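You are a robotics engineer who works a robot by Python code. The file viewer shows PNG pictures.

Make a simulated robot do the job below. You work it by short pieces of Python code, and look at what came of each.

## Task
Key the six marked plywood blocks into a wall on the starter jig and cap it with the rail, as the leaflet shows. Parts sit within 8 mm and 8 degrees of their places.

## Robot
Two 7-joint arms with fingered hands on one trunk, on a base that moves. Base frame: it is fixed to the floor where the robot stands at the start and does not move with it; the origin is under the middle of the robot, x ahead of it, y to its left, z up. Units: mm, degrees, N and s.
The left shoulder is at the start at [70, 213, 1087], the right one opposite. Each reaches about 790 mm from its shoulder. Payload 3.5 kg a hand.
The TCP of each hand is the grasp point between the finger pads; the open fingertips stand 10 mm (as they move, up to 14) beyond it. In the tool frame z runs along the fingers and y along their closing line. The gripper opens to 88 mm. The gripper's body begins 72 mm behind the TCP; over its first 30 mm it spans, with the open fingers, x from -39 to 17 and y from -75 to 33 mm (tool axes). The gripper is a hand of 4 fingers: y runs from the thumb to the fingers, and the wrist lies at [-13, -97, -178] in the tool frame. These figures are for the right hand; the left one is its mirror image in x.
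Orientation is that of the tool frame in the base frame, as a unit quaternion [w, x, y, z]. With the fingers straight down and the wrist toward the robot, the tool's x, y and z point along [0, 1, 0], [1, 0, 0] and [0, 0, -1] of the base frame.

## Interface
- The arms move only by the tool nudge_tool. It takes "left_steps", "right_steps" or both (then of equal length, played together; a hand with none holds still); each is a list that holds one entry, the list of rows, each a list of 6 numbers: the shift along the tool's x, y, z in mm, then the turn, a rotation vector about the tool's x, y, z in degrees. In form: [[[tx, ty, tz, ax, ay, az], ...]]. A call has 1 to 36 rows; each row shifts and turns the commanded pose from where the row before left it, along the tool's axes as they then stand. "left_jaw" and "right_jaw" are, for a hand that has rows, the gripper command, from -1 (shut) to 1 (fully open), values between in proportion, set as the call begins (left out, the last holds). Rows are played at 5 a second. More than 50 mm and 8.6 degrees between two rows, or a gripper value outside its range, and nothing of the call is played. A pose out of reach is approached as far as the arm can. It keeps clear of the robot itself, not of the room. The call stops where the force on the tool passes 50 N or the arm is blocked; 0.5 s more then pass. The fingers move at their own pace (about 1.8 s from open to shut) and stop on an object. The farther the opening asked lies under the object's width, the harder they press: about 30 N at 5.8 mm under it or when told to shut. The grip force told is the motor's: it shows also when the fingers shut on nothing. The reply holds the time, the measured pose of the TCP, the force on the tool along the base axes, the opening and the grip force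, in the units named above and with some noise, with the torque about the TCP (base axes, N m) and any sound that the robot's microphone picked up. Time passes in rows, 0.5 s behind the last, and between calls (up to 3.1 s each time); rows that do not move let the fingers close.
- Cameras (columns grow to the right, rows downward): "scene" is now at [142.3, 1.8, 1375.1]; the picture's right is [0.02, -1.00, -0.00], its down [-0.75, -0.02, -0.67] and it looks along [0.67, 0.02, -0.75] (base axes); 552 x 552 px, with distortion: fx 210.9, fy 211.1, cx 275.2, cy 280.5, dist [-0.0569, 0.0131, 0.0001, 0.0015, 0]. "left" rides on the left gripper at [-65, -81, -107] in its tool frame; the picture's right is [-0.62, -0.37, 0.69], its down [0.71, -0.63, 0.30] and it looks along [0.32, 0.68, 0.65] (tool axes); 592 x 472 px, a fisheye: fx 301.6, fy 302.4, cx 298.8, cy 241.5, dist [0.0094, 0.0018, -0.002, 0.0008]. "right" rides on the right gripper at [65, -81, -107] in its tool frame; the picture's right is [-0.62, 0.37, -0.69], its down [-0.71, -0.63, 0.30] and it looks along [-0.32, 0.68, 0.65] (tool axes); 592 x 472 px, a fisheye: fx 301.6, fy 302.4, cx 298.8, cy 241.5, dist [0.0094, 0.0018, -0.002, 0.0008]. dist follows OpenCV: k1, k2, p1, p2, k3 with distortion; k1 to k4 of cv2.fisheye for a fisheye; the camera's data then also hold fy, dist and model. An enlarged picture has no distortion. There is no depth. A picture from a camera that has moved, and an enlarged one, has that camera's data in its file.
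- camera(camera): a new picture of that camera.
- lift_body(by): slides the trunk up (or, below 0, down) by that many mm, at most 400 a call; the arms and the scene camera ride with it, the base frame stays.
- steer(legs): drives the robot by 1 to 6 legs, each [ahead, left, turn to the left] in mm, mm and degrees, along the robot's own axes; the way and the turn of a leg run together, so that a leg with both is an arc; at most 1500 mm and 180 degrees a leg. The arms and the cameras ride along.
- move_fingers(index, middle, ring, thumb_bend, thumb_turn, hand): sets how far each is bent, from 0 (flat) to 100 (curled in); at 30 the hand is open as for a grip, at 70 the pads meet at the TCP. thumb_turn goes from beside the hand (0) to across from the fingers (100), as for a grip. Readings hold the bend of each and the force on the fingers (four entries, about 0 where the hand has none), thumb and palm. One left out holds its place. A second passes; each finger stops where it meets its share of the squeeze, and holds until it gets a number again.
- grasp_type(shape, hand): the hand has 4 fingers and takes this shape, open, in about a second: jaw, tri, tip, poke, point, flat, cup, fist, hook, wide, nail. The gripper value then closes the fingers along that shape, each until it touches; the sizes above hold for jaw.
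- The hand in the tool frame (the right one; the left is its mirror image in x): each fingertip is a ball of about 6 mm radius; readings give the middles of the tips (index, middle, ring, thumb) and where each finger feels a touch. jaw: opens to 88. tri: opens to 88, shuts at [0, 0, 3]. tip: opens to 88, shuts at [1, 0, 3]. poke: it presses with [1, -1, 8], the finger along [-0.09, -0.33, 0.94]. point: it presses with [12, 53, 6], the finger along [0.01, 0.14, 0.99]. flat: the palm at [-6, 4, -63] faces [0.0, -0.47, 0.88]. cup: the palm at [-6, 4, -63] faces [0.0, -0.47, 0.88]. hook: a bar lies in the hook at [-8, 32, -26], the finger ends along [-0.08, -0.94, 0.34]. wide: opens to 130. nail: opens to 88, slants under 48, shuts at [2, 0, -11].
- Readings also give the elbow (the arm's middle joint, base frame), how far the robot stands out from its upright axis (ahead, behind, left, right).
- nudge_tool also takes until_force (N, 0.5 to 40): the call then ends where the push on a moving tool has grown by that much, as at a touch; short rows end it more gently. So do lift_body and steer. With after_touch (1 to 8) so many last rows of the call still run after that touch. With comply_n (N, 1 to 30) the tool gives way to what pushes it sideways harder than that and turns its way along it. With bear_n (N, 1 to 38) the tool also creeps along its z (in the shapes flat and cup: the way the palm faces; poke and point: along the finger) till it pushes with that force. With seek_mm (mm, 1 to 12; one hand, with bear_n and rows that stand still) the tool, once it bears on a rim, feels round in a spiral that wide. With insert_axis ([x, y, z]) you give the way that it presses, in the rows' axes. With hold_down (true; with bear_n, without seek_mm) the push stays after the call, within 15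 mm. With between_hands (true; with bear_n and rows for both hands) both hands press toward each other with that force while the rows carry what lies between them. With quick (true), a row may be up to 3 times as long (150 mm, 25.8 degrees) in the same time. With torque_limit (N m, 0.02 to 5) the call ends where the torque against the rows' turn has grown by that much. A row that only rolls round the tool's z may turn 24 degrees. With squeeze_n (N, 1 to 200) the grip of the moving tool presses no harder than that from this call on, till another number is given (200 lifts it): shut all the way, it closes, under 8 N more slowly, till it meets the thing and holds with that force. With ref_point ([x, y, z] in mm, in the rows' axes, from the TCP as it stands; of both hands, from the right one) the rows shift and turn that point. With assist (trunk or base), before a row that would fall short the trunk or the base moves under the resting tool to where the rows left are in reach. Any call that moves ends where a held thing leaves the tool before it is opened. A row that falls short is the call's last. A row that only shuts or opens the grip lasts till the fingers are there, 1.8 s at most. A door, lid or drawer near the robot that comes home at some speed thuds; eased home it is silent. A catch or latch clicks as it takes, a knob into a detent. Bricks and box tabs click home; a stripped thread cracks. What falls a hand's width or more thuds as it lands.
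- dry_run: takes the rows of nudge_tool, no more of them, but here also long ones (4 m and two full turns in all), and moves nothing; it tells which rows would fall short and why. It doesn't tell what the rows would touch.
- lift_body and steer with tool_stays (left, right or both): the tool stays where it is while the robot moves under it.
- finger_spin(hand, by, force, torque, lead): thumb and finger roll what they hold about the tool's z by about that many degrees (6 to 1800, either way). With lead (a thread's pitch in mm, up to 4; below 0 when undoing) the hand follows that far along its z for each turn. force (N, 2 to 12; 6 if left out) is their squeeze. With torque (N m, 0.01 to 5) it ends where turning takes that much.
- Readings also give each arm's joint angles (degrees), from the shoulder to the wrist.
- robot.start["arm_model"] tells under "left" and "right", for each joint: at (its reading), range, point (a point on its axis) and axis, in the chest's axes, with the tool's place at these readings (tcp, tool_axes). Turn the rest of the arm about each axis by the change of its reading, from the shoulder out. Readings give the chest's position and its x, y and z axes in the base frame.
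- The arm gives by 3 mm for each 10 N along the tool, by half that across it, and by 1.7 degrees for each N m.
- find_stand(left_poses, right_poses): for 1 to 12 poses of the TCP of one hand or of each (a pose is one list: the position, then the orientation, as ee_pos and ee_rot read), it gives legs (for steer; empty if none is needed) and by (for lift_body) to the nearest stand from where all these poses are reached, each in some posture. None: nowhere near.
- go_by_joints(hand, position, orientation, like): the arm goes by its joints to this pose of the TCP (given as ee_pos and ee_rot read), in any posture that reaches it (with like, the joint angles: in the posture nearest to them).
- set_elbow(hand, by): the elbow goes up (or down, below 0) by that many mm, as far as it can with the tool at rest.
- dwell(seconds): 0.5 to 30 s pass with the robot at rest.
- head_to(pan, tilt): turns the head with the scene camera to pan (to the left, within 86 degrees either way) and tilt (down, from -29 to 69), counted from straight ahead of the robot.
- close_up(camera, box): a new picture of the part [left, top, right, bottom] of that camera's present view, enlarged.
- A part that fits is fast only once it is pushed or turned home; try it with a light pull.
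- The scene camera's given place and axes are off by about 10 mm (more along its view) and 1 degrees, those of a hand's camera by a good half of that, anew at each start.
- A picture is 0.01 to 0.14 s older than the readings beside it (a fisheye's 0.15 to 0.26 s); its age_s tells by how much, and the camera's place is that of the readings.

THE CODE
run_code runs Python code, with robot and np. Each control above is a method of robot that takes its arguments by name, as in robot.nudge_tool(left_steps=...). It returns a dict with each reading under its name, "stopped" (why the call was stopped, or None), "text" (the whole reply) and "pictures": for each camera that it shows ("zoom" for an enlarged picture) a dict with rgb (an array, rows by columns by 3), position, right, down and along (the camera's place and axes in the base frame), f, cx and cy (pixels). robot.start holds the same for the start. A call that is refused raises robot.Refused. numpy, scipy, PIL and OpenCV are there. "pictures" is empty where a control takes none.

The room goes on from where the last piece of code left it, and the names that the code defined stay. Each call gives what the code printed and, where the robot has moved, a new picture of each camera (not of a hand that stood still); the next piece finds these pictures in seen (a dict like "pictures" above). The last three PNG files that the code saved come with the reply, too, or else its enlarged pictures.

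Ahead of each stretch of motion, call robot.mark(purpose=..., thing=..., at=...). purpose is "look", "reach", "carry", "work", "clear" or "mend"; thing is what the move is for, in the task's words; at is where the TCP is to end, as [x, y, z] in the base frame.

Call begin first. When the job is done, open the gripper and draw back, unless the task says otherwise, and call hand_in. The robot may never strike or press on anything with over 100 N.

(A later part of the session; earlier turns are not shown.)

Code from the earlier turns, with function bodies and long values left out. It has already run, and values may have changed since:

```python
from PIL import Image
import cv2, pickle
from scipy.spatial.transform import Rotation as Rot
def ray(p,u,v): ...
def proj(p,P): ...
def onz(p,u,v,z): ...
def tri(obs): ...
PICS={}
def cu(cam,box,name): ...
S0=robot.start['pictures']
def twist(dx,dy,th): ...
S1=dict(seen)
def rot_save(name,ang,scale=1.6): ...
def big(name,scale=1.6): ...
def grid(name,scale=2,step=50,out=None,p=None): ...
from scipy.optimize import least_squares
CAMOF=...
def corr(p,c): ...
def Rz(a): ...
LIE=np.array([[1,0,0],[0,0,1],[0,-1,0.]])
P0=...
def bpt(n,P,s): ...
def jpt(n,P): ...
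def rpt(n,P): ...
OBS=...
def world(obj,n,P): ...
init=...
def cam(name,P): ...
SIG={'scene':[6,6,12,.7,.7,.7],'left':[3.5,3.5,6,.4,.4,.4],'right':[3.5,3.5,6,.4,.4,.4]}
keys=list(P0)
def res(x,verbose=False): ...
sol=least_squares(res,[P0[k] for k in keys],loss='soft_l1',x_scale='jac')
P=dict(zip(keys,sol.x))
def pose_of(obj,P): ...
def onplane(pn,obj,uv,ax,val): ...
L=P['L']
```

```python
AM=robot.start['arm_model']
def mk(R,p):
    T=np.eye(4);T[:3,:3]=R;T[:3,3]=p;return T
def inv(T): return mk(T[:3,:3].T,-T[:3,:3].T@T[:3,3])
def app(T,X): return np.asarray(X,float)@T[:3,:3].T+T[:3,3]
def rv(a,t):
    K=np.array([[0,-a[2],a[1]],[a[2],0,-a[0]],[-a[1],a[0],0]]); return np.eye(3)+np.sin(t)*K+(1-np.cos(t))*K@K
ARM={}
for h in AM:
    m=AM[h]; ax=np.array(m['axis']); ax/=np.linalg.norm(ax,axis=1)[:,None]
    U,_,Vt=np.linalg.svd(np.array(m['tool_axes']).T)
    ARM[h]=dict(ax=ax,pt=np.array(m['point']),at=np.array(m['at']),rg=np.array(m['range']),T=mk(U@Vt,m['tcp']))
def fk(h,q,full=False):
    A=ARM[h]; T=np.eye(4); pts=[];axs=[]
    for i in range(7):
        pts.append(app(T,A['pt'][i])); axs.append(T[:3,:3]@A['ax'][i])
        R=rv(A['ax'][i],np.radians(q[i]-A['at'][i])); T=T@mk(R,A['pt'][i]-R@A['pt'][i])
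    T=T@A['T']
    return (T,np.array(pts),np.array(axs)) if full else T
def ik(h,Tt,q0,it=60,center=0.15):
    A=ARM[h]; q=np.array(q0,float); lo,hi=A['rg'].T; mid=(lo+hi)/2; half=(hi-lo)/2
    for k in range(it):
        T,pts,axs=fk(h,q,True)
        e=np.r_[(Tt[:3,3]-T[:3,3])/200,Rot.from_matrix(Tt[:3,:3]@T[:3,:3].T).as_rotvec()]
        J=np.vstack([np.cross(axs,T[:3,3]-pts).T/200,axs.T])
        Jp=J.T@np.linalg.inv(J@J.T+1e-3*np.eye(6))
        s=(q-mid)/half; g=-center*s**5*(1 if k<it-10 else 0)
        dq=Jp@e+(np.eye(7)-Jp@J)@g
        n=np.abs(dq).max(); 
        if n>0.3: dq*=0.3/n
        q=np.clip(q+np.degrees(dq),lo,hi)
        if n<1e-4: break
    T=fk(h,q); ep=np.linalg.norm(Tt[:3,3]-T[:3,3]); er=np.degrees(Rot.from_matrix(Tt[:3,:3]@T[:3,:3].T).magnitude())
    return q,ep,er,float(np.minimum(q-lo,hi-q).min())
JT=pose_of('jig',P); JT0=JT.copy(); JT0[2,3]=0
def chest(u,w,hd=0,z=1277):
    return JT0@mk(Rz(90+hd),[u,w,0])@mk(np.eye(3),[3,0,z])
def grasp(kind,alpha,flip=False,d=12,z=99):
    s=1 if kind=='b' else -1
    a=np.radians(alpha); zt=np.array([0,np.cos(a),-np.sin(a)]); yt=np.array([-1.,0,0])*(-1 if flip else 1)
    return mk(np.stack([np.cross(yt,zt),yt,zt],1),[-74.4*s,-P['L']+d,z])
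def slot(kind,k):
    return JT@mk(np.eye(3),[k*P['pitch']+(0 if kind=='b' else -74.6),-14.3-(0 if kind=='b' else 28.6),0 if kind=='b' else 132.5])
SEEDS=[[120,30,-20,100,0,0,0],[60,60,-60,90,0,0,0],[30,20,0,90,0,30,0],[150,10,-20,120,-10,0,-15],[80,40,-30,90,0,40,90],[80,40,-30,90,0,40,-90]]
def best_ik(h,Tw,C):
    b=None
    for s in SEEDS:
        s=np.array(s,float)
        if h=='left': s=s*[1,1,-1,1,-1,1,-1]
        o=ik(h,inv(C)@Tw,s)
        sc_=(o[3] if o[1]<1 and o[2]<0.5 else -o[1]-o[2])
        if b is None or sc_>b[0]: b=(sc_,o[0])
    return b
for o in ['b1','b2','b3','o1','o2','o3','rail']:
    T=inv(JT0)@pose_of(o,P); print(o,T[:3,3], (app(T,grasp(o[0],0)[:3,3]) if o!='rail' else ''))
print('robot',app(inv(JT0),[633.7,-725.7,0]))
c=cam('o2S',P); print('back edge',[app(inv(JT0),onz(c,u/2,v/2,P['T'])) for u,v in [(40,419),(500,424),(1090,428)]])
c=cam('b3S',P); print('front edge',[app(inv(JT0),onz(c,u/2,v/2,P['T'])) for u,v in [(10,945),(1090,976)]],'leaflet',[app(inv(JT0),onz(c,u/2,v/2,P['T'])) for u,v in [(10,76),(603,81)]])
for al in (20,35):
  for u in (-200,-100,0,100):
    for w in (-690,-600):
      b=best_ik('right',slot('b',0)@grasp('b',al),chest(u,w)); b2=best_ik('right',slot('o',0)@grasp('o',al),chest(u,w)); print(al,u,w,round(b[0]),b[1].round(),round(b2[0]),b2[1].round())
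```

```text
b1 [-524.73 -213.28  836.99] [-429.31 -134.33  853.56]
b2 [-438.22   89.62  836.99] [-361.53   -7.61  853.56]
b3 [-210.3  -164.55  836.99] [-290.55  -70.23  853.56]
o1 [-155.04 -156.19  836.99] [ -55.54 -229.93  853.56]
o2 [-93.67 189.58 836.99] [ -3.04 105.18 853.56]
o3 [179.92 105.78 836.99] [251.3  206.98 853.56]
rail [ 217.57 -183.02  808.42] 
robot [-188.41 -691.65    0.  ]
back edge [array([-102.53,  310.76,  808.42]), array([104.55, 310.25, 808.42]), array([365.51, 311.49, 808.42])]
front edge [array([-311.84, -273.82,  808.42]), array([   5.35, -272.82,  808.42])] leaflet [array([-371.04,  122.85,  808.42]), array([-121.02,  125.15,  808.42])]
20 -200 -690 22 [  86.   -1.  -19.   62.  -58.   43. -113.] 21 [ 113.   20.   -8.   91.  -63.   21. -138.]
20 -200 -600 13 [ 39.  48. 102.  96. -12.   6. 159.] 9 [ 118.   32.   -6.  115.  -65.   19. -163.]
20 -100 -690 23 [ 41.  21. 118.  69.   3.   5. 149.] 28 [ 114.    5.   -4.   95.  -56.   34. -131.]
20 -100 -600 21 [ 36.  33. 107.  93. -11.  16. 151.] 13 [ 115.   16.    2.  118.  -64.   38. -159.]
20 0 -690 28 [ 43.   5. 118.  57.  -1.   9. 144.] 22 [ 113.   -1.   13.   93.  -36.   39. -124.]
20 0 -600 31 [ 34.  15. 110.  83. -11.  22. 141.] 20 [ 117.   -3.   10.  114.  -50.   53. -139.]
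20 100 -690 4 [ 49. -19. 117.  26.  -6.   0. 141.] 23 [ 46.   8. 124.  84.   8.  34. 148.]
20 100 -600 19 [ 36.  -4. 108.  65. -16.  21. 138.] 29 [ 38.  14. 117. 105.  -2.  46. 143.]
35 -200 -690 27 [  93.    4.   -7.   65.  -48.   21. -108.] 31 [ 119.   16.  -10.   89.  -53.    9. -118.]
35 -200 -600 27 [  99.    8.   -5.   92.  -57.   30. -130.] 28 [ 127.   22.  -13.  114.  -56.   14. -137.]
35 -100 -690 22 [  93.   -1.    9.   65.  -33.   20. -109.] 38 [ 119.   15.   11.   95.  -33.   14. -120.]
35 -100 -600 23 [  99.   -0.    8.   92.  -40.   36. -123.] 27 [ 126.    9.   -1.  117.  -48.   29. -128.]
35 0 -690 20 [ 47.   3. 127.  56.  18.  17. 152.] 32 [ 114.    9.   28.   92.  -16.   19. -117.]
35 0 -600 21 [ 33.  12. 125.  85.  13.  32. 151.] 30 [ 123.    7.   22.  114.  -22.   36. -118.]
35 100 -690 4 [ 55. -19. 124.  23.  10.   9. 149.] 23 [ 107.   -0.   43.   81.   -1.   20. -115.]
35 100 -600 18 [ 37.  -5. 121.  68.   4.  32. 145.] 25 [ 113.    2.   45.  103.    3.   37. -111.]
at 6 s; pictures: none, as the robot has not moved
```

```python
c=cam('b1S',P); print('leaflet left',app(inv(JT0),onz(c,250,56,P['T'])))
CAMOF['SL']='scene' if 'SL' in PICS else None
c=cam('SL',P); 
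for uv in [(25,171),(829,168),(87,752),(805,757)]:
    o,d=ray(c,uv[0]/1.6,uv[1]/1.6); o=app(inv(JT0),o); d=JT0[:3,:3].T@d
    print([ (o+d*(uu-o[0])/d[0]) for uu in ([-480] if uv[0]<400 else [-121])], o+d*(808-o[2])/d[2])
for o,h,fl,us in [('b3','right',False,(-450,-350,-250,-190)),('b1','right',False,(-650,-550,-450)),('b2','right',False,(-800,-700,-600)),('b2','right',True,(-550,-450,-350)),('b2','left',False,(-350,-250,-190)),('o1','right',False,(-200,-100,0)),('o2','right',False,(-200,-100,0)),('o3','right',False,(0,100,200))]:
  for al in (15,30):
    s=''
    for u in us:
      for w in ((-690,-600) if o in('b1','b3','o1','b2') else (-600,-520)):
        b=best_ik(h,pose_of(o,P)@grasp(o[0],al,fl),chest(u,w)); s+=' (%d,%d):%d'%(u,w,b[0])
    print(o,h,fl,al,s,b[1].round())
```

```text
leaflet left [-534.71  120.93  808.42]
[array([-480.  ,  140.48, 1114.57])] [-824.77  962.01  808.  ]
[array([-121.  ,  285.9 , 1061.28])] [-64.54 966.75 808.  ]
[array([-480.  ,   12.28,  898.21])] [-535.14  119.27  808.  ]
[array([-121.  ,  110.83,  819.09])] [-119.61  124.07  808.  ]
b3 right False 15  (-450,-690):-72 (-450,-600):25 (-350,-690):-74 (-350,-600):24 (-250,-690):-89 (-250,-600):-12 (-190,-690):-110 (-190,-600):-30 [ 68. -19.  35.   8.   0. -66. -82.]
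b3 right False 30  (-450,-690):-110 (-450,-600):-38 (-350,-690):-117 (-350,-600):-40 (-250,-690):-128 (-250,-600):-57 (-190,-690):-152 (-190,-600):-72 [ 69. -17.  40.   9.  -1. -76. -74.]
b1 right False 15  (-650,-690):51 (-650,-600):39 (-550,-690):41 (-550,-600):36 (-450,-690):31 (-450,-600):34 [ 91.  11.  39. 102.  18.  42. -11.]
b1 right False 30  (-650,-690):57 (-650,-600):46 (-550,-690):47 (-550,-600):42 (-450,-690):37 (-450,-600):40 [ 88.  18.  31. 101. -11.  37. -23.]
b2 right False 15  (-800,-690):-31 (-800,-600):37 (-700,-690):-18 (-700,-600):28 (-600,-690):-20 (-600,-600):18 [82. -3. 31. 45. 65. -1. 63.]
b2 right False 30  (-800,-690):-3 (-800,-600):45 (-700,-690):19 (-700,-600):34 (-600,-690):19 (-600,-600):22 [85. -0. 30. 62. 61. 16. 84.]
b2 right True 15  (-550,-690):-44 (-550,-600):38 (-450,-690):-39 (-450,-600):28 (-350,-690):-54 (-350,-600):20 [ 83.  -3.  22.  44. -17. -25. -89.]
b2 right True 30  (-550,-690):-11 (-550,-600):36 (-450,-690):-7 (-450,-600):27 (-350,-690):-19 (-350,-600):21 [  87.   -1.   21.   61.  -19.   -2. -101.]
b2 left False 15  (-350,-690):-44 (-350,-600):26 (-250,-690):-33 (-250,-600):36 (-190,-690):-37 (-190,-600):42 [  86.   19.   21.   53.  -23.  -31. -102.]
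b2 left False 30  (-350,-690):-12 (-350,-600):28 (-250,-690):-1 (-250,-600):38 (-190,-690):-4 (-190,-600):43 [  89.   21.   15.   67.  -30.  -10. -113.]
o1 right False 15  (-200,-690):35 (-200,-600):20 (-100,-690):36 (-100,-600):24 (0,-690):34 (0,-600):35 [ 43.  21.  89. 109.  19.  75. -61.]
o1 right False 30  (-200,-690):40 (-200,-600):26 (-100,-690):40 (-100,-600):26 (0,-690):32 (0,-600):32 [ 80.   9.  40. 111.  -1.  60. -17.]
o2 right False 15  (-200,-600):13 (-200,-520):43 (-100,-600):-2 (-100,-520):33 (0,-600):-21 (0,-520):22 [ 81.  -1.  48.  54.  25.  15. -15.]
o2 right False 30  (-200,-600):-9 (-200,-520):49 (-100,-600):-5 (-100,-520):39 (0,-600):-18 (0,-520):28 [ 80.   6.  43.  59.   6.  14. -11.]
o3 right False 15  (0,-600):-246 (0,-520):-176 (100,-600):-229 (100,-520):-163 (200,-600):-232 (200,-520):-165 [ 78.   1.  41.  19.  -0. -70. -90.]
o3 right False 30  (0,-600):-282 (0,-520):-210 (100,-600):-268 (100,-520):-204 (200,-600):-272 (200,-520):-204 [ 78.   2.  40.  19.  -0. -80. -82.]
at 6 s; pictures: none, as the robot has not moved
```

```python
P.update(dict(tx=-74.6,ty=-14.0,tw=7.15,th=13.3,pk=20.6,pkz=48.2,pkd=14.6))
def tri_poly(poly):
    pts=[np.array(p,float) for p in poly]; idx=list(range(len(pts)))
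    cr=lambda a,b,c:(b[0]-a[0])*(c[1]-a[1])-(b[1]-a[1])*(c[0]-a[0])
    if sum(pts[i][0]*pts[(i+1)%len(pts)][1]-pts[i][1]*pts[(i+1)%len(pts)][0] for i in idx)<0: idx=idx[::-1]
    out=[]
    while len(idx)>3:
        for k in range(len(idx)):
            a,b,c=idx[k-1],idx[k],idx[(k+1)%len(idx)]
            if cr(pts[a],pts[b],pts[c])<=1e-9: continue
            if any(cr(pts[a],pts[b],pts[j])>=0 and cr(pts[b],pts[c],pts[j])>=0 and cr(pts[c],pts[a],pts[j])>=0 for j in idx if j not in(a,b,c)): continue
            out.append((a,b,c)); idx.pop(k); break
        else: break
    out.append(tuple(idx[:3])); return out
def prism(poly,y0,y1):
    A=[np.array([x,y0,z]) for x,z in poly];B=[np.array([x,y1,z]) for x,z in poly];T=[]
    for a,b,c in tri_poly(poly): T+=[[A[a],A[b],A[c]],[B[a],B[b],B[c]]]
    for i in range(len(poly)):
        j=(i+1)%len(poly); T+=[[A[i],A[j],B[j]],[A[i],B[j],B[i]]]
    return T
def pedges(poly,y0,y1):
    E=[]
    for i in range(len(poly)):
        (x,z),(x2,z2)=poly[i],poly[(i+1)%len(poly)]
        E+=[[(x,y0,z),(x2,y0,z2)],[(x,y1,z),(x2,y1,z2)],[(x,y0,z),(x,y1,z)]]
    return E
rect=lambda x0,x1,z0,z1:[(x0,z0),(x1,z0),(x1,z1),(x0,z1)]
def model(kind,P,tris=False):
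    if kind in 'bo':
        a,L,pk,pz=P['a'],P['L'],P['pk'],P['pkz']; yp=-L+P['pkd']
        F=[(-a,0),(a,0),(a,P['h1']),(P['x3'],P['h1']),(P['x4'],P['z4']),(P['x4'],P['h2']),(P['xl'],P['h2']),(P['xl'],P['z7']),(-a,P['z8'])]
        B=[(-a,0),(a,0),(a,P['h3']),(P['xb'],P['h3']),(P['xb'],P['h4']),(P['xl'],P['h4']),(P['xl'],P['z7']),(-a,P['z8'])]
        tn=rect(P['tx']-P['tw'],P['tx']+P['tw'],P['h2'],P['h2']+P['th'])
        if tris:
            Fp=[F[0],(-pk,0),(-pk,pz),(pk,pz),(pk,0)]+F[1:]
            X=prism(F,yp,0)+prism(Fp,-L,yp)+prism(B,0,L)+prism(tn,P['ty']-P['tw'],P['ty']+P['tw'])+prism(rect(-12.7,12.7,22.4,36.4),-L,yp)+prism(rect(-6.8,6.8,0,10.4),-L,yp)
        else:
            X=[]; e=lambda p,q,y:X.append([(p[0],y,p[1]),(q[0],y,q[1])]); v=lambda p,y0,y1:X.append([(p[0],y0,p[1]),(p[0],y1,p[1])])
            for i in range(1,9): e(F[i],F[(i+1)%9],-L)
            e(F[0],(-pk,0),-L); e(F[1],(pk,0),-L); e((-pk,0),(-pk,pz-4),-L); e((pk,0),(pk,pz-4),-L); e((-pk+4,pz),(pk-4,pz),-L)
            for i in range(8): e(B[i],B[(i+1)%8],L)
            e(F[2],B[2],0); e(B[2],B[3],0); e(B[3],B[4],0); e(B[4],B[5],0); e(B[5],F[6],0)
            for i in (2,3,4): e(F[i],F[i+1],0)
            for i in (0,1,7,8): v(F[i],-L,L)
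            for i in (2,5,6): v(F[i],-L,0)
            for i in (2,4,5): v(B[i],0,L)
            y0,y1=P['ty']-P['tw'],P['ty']+P['tw']
            for y in (y0,y1): e(tn[1],tn[2],y); e(tn[2],tn[3],y); e(tn[3],tn[0],y)
            v(tn[2],y0,y1); v(tn[3],y0,y1)
        X=np.array(X,float)
        if kind=='o': X[...,0]*=-1
        return X
    f=prism if tris else pedges
    if kind=='j':
        X=f(rect(P['px0'],P['px1'],-P['pt'],0),P['py0'],P['py1'])
        for k in range(3):
            o=k*P['pitch']
            X+=f([(o+P['wx0'],0),(o+P['wx1'],0),(o+P['wx1'],P['wz1']),(o+P['wx0'],P['wz0'])],P['wy0'],P['wy1'])
            X+=f(rect(o-P['pg'],o+P['pg'],0,P['pgh']),-P['pg'],P['pg'])
        return np.array(X,float)
    if kind=='r':
        X=f(rect(-P['rl'],P['rl'],0,P['rh']),-P['rw'],P['rw'])
        if not tris:
            for k in (-1,0,1):
                c=[(k*P['pitch']+P['ho']+sx*P['hh'],sy*P['hh'],P['rh']) for sx,sy in((-1,-1),(1,-1),(1,1),(-1,1))]
                X+=[[c[i],c[(i+1)%4]] for i in range(4)]
        return np.array(X,float)
def visible(o,X,TR,eps=0.8):
    D=X-o; n=np.linalg.norm(D,axis=1); D=D/n[:,None]
    e1=TR[:,1]-TR[:,0]; e2=TR[:,2]-TR[:,0]; s=o-TR[:,0]; q=np.cross(s,e1)
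    det=D@np.cross(e2,e1).T; det=np.where(np.abs(det)<1e-9,1e-9,det)
    u=(D@np.cross(e2,s).T)/det; v=(D@q.T)/det; t=(e2*q).sum(1)[None]/det
    return ~((u>=0)&(v>=0)&(u+v<=1)&(t>1)&(t<n[:,None]-eps)).any(1)
def scene_tris(poses,P): return np.concatenate([app(T,model(o[0],P,True)) for o,T in poses.items()])
def samples(E,step=3.,end=2.):
    I=[];S=[]
    for i,(a,b) in enumerate(E):
        l=np.linalg.norm(b-a)
        if l<2*end+1: continue
        for s in np.linspace(end/l,1-end/l,max(2,int(l/step))): I.append(i);S.append(s)
    return np.array(I),np.array(S)
def prep(p):
    if 'blur' not in p: p['blur']=cv2.GaussianBlur(p['rgb'].astype(np.float32),(0,0),0.9)
    return p['blur']
def match(c,im,kind,T,P,TR,R=6,step=3.,mask=None):
    E=model(kind,P); I,S=samples(E,step); Xo=E[I,0]*(1-S[:,None])+E[I,1]*S[:,None]; X=app(T,Xo)
    d=(E[I,1]-E[I,0]); d/=np.linalg.norm(d,axis=1)[:,None]; d=d@T[:3,:3].T
    uv=proj(c,X); t=proj(c,X+0.5*d)-uv; tl=np.linalg.norm(t,axis=1); t/=tl[:,None]+1e-9; n=np.stack([-t[:,1],t[:,0]],1)
    H,W=im.shape[:2]; m=R+4
    ok=((X-c['position'])@c['along']>20)&(uv[:,0]>m)&(uv[:,0]<W-m)&(uv[:,1]>m)&(uv[:,1]<H-m)
    if ok.sum()==0: return None
    ok[ok]=visible(c['position'],X[ok],TR)
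    if mask is not None and ok.any(): ok[ok]=mask[uv[ok,1].astype(int),uv[ok,0].astype(int)]==0
    if ok.sum()<3: return None
    I,S,uv,n,t=I[ok],S[ok],uv[ok],n[ok],t[ok]
    off=np.arange(-R-3,R+3.01,0.5); prof=0
    for k in (-2,-1,0,1,2):
        g=(uv[:,None]+n[:,None]*off[None,:,None]+t[:,None]*k*1.2).astype(np.float32)
        prof=prof+cv2.remap(im,g[...,0],g[...,1],cv2.INTER_LINEAR)/5
    G=np.linalg.norm(prof[:,2:]-prof[:,:-2],axis=2); o2=off[1:-1]
    pk_=np.zeros_like(G,bool); pk_[:,1:-1]=(G[:,1:-1]>=G[:,2:])&(G[:,1:-1]>G[:,:-2]); pk_[:,np.abs(o2)>R]=False
    sc_=np.where(pk_,np.minimum(G,40)*np.exp(-0.5*(o2/(0.7*R))**2),0); j=np.clip(sc_.argmax(1),4,G.shape[1]-5); r_=np.arange(len(j))
    g0,g1,g2=G[r_,j-1],G[r_,j],G[r_,j+1]; sub=np.clip(0.5*(g0-g2)/(g0-2*g1+g2-1e-9),-1,1)
    o_=o2[j]+0.5*sub
    ca,cb=prof[r_,j+1-5],prof[r_,j+1+5]
    wood=lambda q:(q[:,0]>q[:,1]*1.02)&(q[:,0]>q[:,2]*1.22)
    good=(sc_.max(1)>0)&(g1>4)&(wood(ca)|wood(cb))
    if good.sum()<3: return None
    return dict(I=I[good],S=S[good],uv=(uv+n*o_[:,None])[good],n=n[good],w=np.minimum(g1[good]/15,1),nvis=len(I))
def mres(c,E,T,m):
    X=app(T,E[m['I'],0]*(1-m['S'][:,None])+E[m['I'],1]*m['S'][:,None])
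    return ((proj(c,X)-m['uv'])*m['n']).sum(1)*m['w']
def overlay(c,poses,P,out,scale=2,only=None,occl=True):
    im=cv2.resize(c['rgb'],None,fx=scale,fy=scale,interpolation=cv2.INTER_CUBIC); TR=scene_tris(poses,P)
    for o,T in poses.items():
        if only and o not in only: continue
        E=model(o[0],P); I,S=samples(E,1.5,0.2); X=app(T,E[I,0]*(1-S[:,None])+E[I,1]*S[:,None])
        ok=(X-c['position'])@c['along']>20
        if occl and ok.any(): ok[ok]=visible(c['position'],X[ok],TR)
        if not ok.any(): continue
        for u,v in (proj(c,X[ok])+0.5)*scale-0.5:
            if 0<=u<im.shape[1] and 0<=v<im.shape[0]: cv2.circle(im,(int(round(u*8)),int(round(v*8))),7,(255,0,0) if o[0]!='j' else (0,60,255),-1,cv2.LINE_AA,3)
    Image.fromarray(im).save(out+'.png')
OBJ=['b1','b2','b3','o1','o2','o3','jig','rail']
from scipy.sparse import lil_matrix
def ba(pics,keys,P,Rs=(5,3,2.5),objs=OBJ,verbose=True):
    P=dict(P)
    for R in Rs:
        poses={o:pose_of(o,P) for o in objs}; TR=scene_tris(poses,P); M=[]
        for pn in pics:
            c=cam(pn,P); im=prep(PICS[pn])
            raw='model' in PICS[pn]
            for o in objs:
                m=match(c,im,o[0],poses[o],P,TR,R=(max(2,R*0.6) if raw else R),step=5. if raw else 4.)
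                if m and len(m['I'])>=8: M.append((pn,o,m))
        def f(x,v=False):
            Q=dict(P);Q.update(zip(keys,x)); E={k:model(k,Q) for k in set(o[0] for o in objs)}; C={pn:cam(pn,Q) for pn in pics}; Ts={o:pose_of(o,Q) for o in objs}
            out=[mres(C[pn],E[o[0]],Ts[o],m)/0.5 for pn,o,m in M]
            if v:
                d={}
                for (pn,o,m),e in zip(M,out): d.setdefault(pn,[]).append('%s %.2f'%(o,np.median(np.abs(e))*0.5))
                for pn in d: print(pn,d[pn])
            for c in SIG: out.append(np.array([Q[c+str(i)]/SIG[c][i] for i in range(6)]))
            out.append((x-x0)/8)
            return np.concatenate(out)
        x0=np.array([P[k] for k in keys])
        s=least_squares(f,x0,loss='cauchy',f_scale=1.5,x_scale='jac',max_nfev=12)
        P.update(zip(keys,s.x))
    if verbose: f(s.x,True)
    return P
import time; t=time.time()
allk=[k for k in P if k not in('pkd',)]
pics1=['b3S','jigS','b1S','o2S','b3L','jigL','o1R','jigR','railR']
P1=ba(pics1,allk,P); print(time.time()-t)
print({k:round(float(v),2) for k,v in P1.items()})
poses={o:pose_of(o,P1) for o in OBJ}
overlay(cam('jigR',P1),poses,P1,'ov1'); overlay(cam('S0right',P1),poses,P1,'ov2'); overlay(cam('S0left',P1),poses,P1,'ov3')
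```

```text
b3S ['b2 0.13', 'b3 0.16', 'o1 0.14', 'o2 0.18', 'jig 0.16']
jigS ['o1 0.11', 'o2 0.15', 'o3 0.13', 'jig 0.15', 'rail 0.16']
b1S ['b1 0.17', 'b2 0.18', 'b3 0.35']
o2S ['o1 0.14', 'o2 0.16', 'o3 0.11', 'jig 0.13']
b3L ['b1 0.28', 'b2 0.21', 'b3 0.19', 'o1 0.18', 'jig 0.10']
jigL ['o1 0.19', 'o2 0.20', 'o3 0.19', 'jig 0.17']
o1R ['b1 0.26', 'b2 0.28', 'b3 0.23', 'o1 0.16', 'o2 0.22', 'jig 0.19', 'rail 0.34']
jigR ['o1 0.33', 'o2 0.19', 'o3 0.13', 'jig 0.20', 'rail 0.16']
railR ['jig 0.22', 'rail 0.11']
10.475968837738037
{'a': 29.21, 'h1': 58.3, 'x3': -29.44, 'x4': -61.3, 'z4': 87.86, 'h2': 132.94, 'xl': -87.92, 'z7': 85.0, 'z8': 30.5, 'h3': 87.6, 'xb': -29.61, 'h4': 146.51, 'L': 28.85, 'T': 807.77, 'pitch': 132.42, 'pt': 16.52, 'px0': -110.38, 'px1': 223.91, 'py0': -92.27, 'py1': 35.13, 'wx0': -68.31, 'wx1': -30.62, 'wy0': -35.15, 'wy1': 7.69, 'wz0': 66.49, 'wz1': 32.1, 'pg': 7.39, 'pgh': 12.79, 'rl': 165.57, 'rw': 13.95, 'rh': 22.8, 'hh': 8.47, 'ho': 0.45, 'b1x': 393.29, 'b1y': -192.6, 'b1r': -98.17, 'b2x': 535.36, 'b2y': 88.66, 'b2r': 170.47, 'b3x': 711.75, 'b3y': -203.94, 'b3r': -7.36, 'o1x': 767.59, 'o1y': -206.09, 'o1r': -100.49, 'o2x': 892.89, 'o2y': 121.71, 'o2r': -106.85, 'o3x': 1145.6, 'o3y': -12.61, 'o3r': -9.13, 'jigx': 949.05, 'jigy': -82.33, 'jigr': -10.93, 'railx': 1128.03, 'raily': -303.27, 'railr': -10.01, 'scene0': -2.16, 'scene1': 2.35, 'scene2': 0.41, 'scene3': -1.4, 'scene4': -0.71, 'scene5': 0.53, 'left0': 0.46, 'left1': 0.38, 'left2': -2.05, 'left3': 0.3, 'left4': -0.2, 'left5': 0.71, 'right0': 1.24, 'right1': -0.72, 'right2': 2.38, 'right3': 0.48, 'right4': -0.54, 'right5': 0.06, 'tx': -74.91, 'ty': -14.77, 'tw': 7.22, 'th': 13.63, 'pk': 20.71, 'pkz': 47.86, 'pkd': 14.6}
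at 6 s; pictures: ov1.png, ov2.png, ov3.png
```

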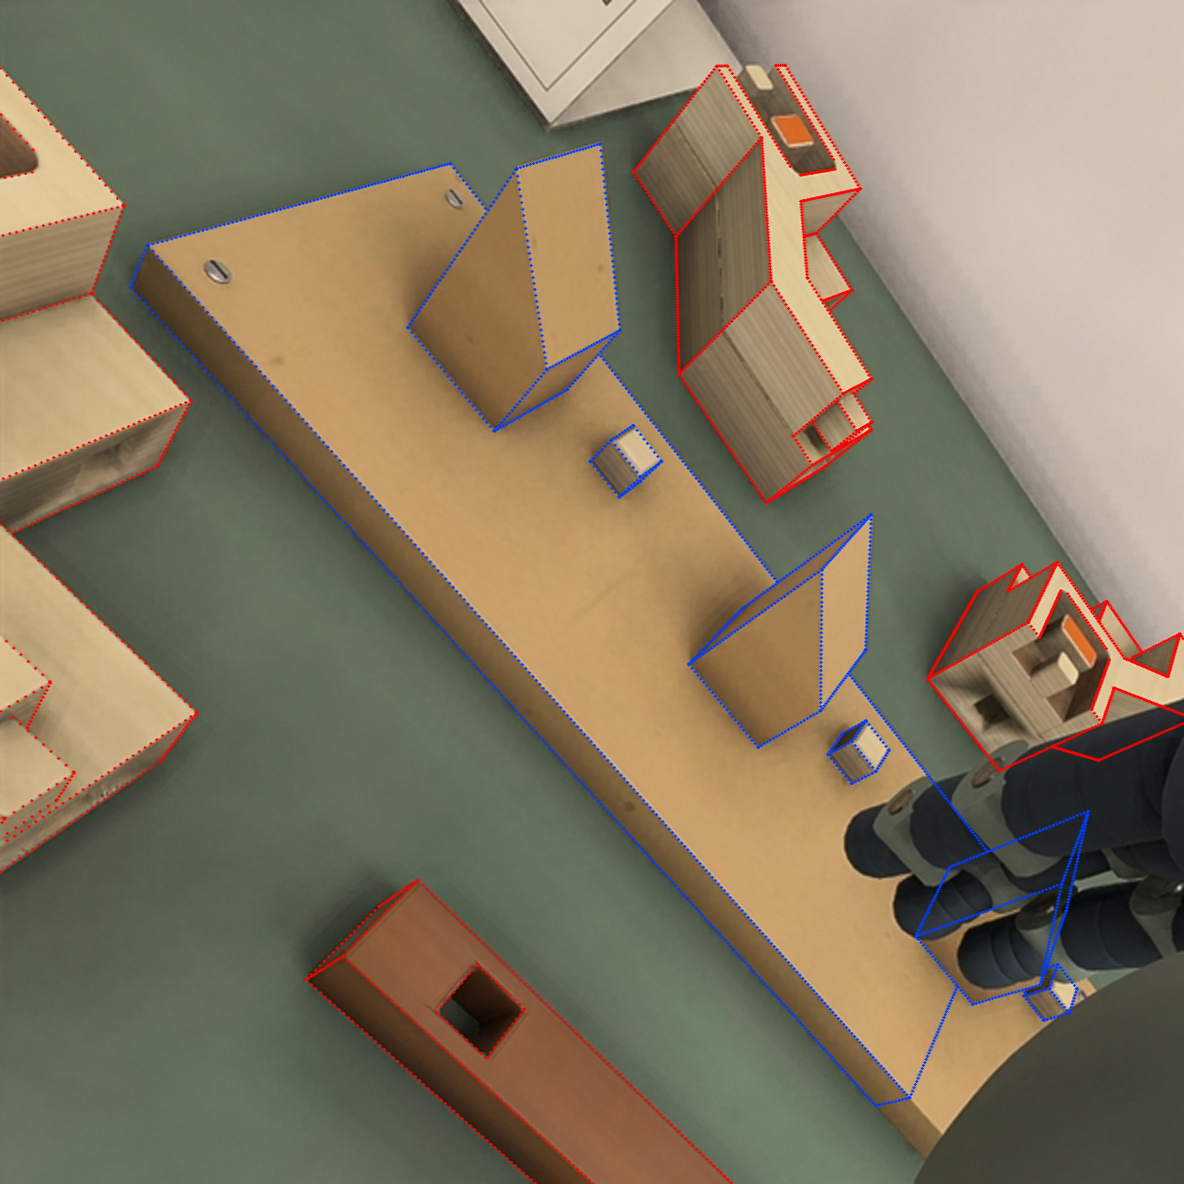

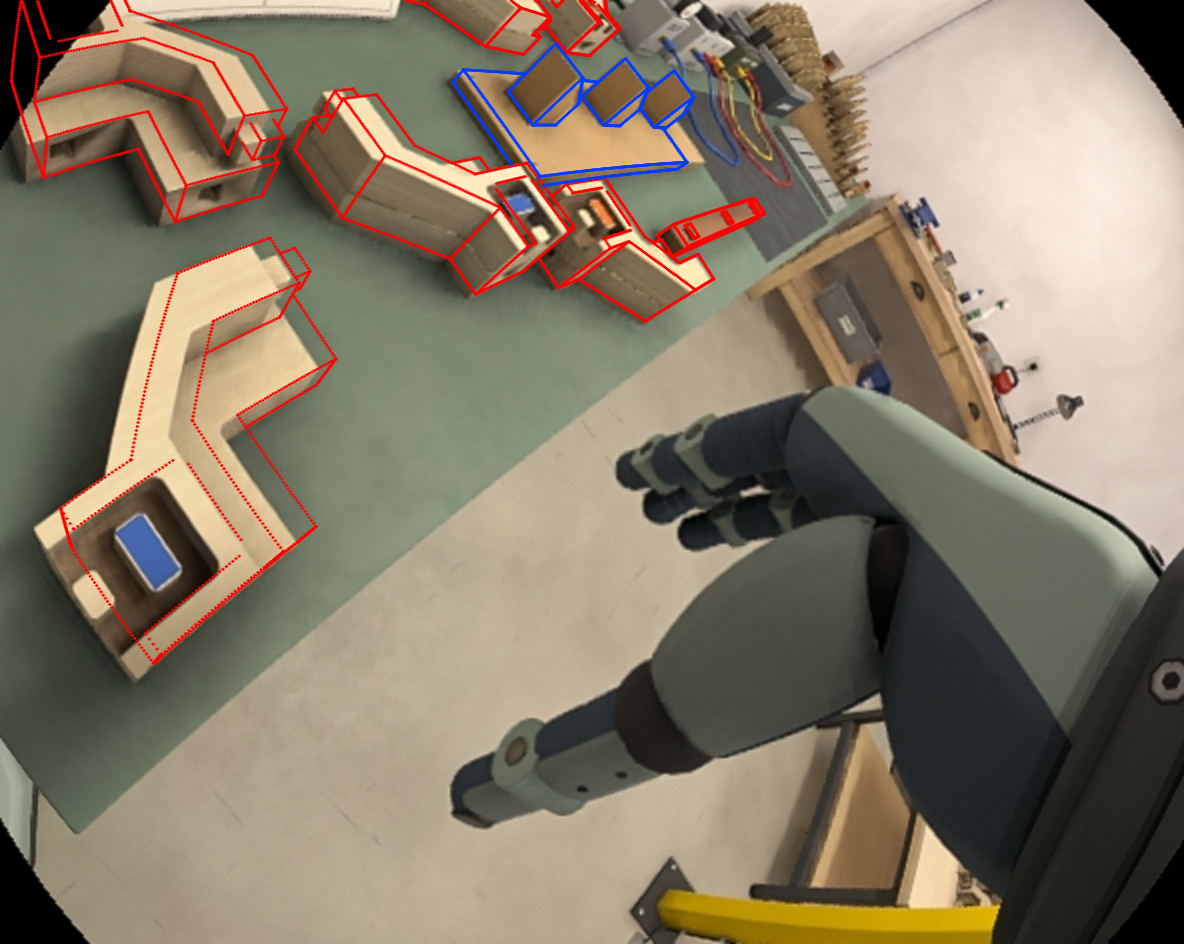

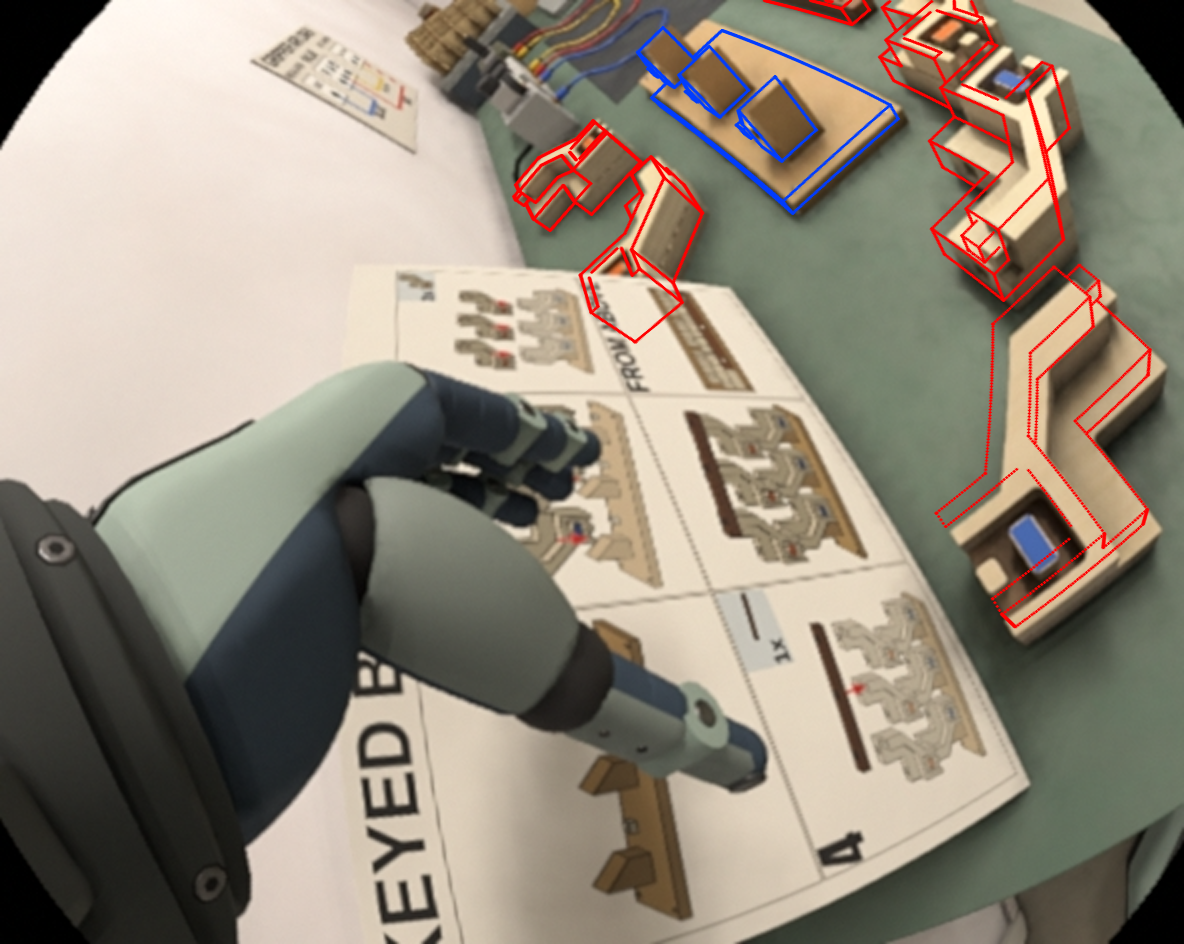

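```python
P=dict(P1); P['px1']=301.
J0=pose_of('jig',P); J0[2,3]=0; W0=inv(J0)
for o in OBJ:
    x=app(W0,[P[o+'x'],P[o+'y'],0]); P[o+'x'],P[o+'y']=x[:2]; P[o+'r']-=P1['jigr']
STAND={pn:(0 if pn.startswith('S0') else 1) for pn in CAMOF}
SC={0:app(W0,[0,0,0]),1:app(W0,[633.7,-725.7,0])}
for s in (0,1):
    for k in 'xyr': P['s%d%s'%(s,k)]=0.
def Dst(s,P):
    c=SC[s]; R=Rz(P['s%dr'%s]); return mk(R,c-R@c+[P['s%dx'%s],P['s%dy'%s],0])@W0
def cam(name,P):
    c=CAMOF[name]; q=corr(PICS[name],np.array([P[c+str(i)] for i in range(6)])); D=Dst(STAND[name],P)
    q['position']=app(D,q['position'])
    for k in('right','down','along'): q[k]=D[:3,:3]@q[k]
    return q
O0={('S0right','b1'):dict(F1=(133,680),F0=(35,528),F7=(155,283),F6=(250,246),B4=(320,371),B2=(295,540)),('S0left','b2'):dict(F1=(1026,643),F0=(952,533),B2=(1161,528),B4=(1165,368),F7=(1009,343))}
def f(x):
    Q=dict(P);Q.update(s0x=x[0],s0y=x[1],s0r=x[2])
    return np.concatenate([(proj(cam(pn,Q),[world(o,n,Q) for n in d])-((np.array(list(d.values()))+.5)/2-.5)).ravel() for (pn,o),d in O0.items()])
s=least_squares(f,[0,0,0.]); print(s.x,s.fun); P.update(s0x=s.x[0],s0y=s.x[1],s0r=s.x[2])
FIXK=('pkd','px1','jigx','jigy','jigr')
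allk=[k for k in P if k not in FIXK]
pics1=['b3S','jigS','b1S','o2S','b3L','jigL','o1R','jigR','railR','S0right','S0left','S0scene','S1left','S1right']
P=ba(pics1,allk,P,Rs=(6,4,3,2.5))
print({k:round(float(v),2) for k,v in P.items()})
poses={o:pose_of(o,P) for o in OBJ}
overlay(cam('S0right',P),poses,P,'ov2'); overlay(cam('S0left',P),poses,P,'ov3')
```

```text
[12.61  4.88 -0.47] [ 2.47 -0.79 -0.59  1.01 -1.82  0.67 -1.63 -0.36 -1.66 -1.47  0.83  0.94 -3.6  -1.8  -0.04  1.18  1.62  0.92  0.79 -1.21 -0.07 -1.63]
b3S ['b2 0.09', 'b3 0.17', 'o1 0.13', 'o2 0.18', 'jig 0.16']
jigS ['o1 0.12', 'o2 0.15', 'o3 0.14', 'jig 0.13', 'rail 0.16']
b1S ['b1 0.18', 'b2 0.19', 'b3 0.31']
o2S ['o1 0.12', 'o2 0.15', 'o3 0.12', 'jig 0.12']
b3L ['b1 0.30', 'b2 0.15', 'b3 0.28', 'o1 0.16', 'jig 0.09']
jigL ['o1 0.14', 'o2 0.24', 'o3 0.26', 'jig 0.21']
o1R ['b1 0.34', 'b2 0.31', 'b3 0.28', 'o1 0.15', 'o2 0.21', 'jig 0.16', 'rail 0.37']
jigR ['o1 0.30', 'o2 0.24', 'o3 0.20', 'jig 0.20', 'rail 0.19']
railR ['jig 0.23', 'rail 0.17']
S0right ['b1 0.18', 'b2 0.34', 'b3 0.35', 'o1 0.27', 'o2 0.37', 'o3 0.49', 'jig 0.19', 'rail 0.33']
S0left ['b2 0.57', 'b3 0.43', 'o1 0.42', 'o2 0.53', 'o3 0.63', 'jig 0.67', 'rail 1.72']
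S0scene ['b1 0.52', 'b2 0.48', 'b3 0.60', 'o1 0.55', 'o2 0.58', 'o3 0.40', 'jig 0.53', 'rail 0.49']
S1left ['b1 0.31', 'b2 0.28', 'b3 0.30', 'o1 0.31', 'o2 0.37', 'jig 0.29']
S1right ['b3 0.19', 'o1 0.22', 'o2 0.38', 'o3 0.48', 'jig 0.25', 'rail 0.11']
{'a': 29.17, 'h1': 58.22, 'x3': -29.38, 'x4': -61.21, 'z4': 87.79, 'h2': 132.72, 'xl': -87.8, 'z7': 84.86, 'z8': 30.45, 'h3': 87.47, 'xb': -29.6, 'h4': 146.26, 'L': 28.83, 'T': 765.39, 'pitch': 132.23, 'pt': 16.62, 'px0': -110.2, 'px1': 301.0, 'py0': -92.06, 'py1': 35.12, 'wx0': -68.2, 'wx1': -30.5, 'wy0': -34.93, 'wy1': 7.86, 'wz0': 66.3, 'wz1': 31.9, 'pg': 7.35, 'pgh': 12.81, 'rl': 165.57, 'rw': 13.96, 'rh': 22.64, 'hh': 8.46, 'ho': 0.24, 'b1x': -523.84, 'b1y': -213.26, 'b1r': -87.22, 'b2x': -437.86, 'b2y': 89.73, 'b2r': 181.35, 'b3x': -209.59, 'b3y': -164.04, 'b3r': 3.55, 'o1x': -154.45, 'o1y': -155.55, 'o1r': -89.56, 'o2x': -93.63, 'o2y': 189.56, 'o2r': -95.91, 'o3x': 179.56, 'o3y': 105.82, 'o3r': 1.8, 'jigx': 0.0, 'jigy': 0.0, 'jigr': 0.0, 'railx': 217.61, 'raily': -182.55, 'railr': 0.9, 'scene0': -148.25, 'scene1': 64.1, 'scene2': 3.89, 'scene3': -1.45, 'scene4': -4.9, 'scene5': -4.32, 'left0': -59.42, 'left1': 178.88, 'left2': 44.09, 'left3': -4.2, 'left4': -2.11, 'left5': -3.52, 'right0': -144.13, 'right1': -95.26, 'right2': -41.93, 'right3': 4.86, 'right4': -2.51, 'right5': -4.17, 'tx': -74.8, 'ty': -14.73, 'tw': 7.21, 'th': 13.64, 'pk': 20.66, 'pkz': 47.76, 'pkd': 14.6, 's0x': 69.34, 's0y': -124.51, 's0r': -6.29, 's1x': 133.12, 's1y': 35.15, 's1r': -6.42}
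at 6 s; pictures: ov2.png, ov3.png
```

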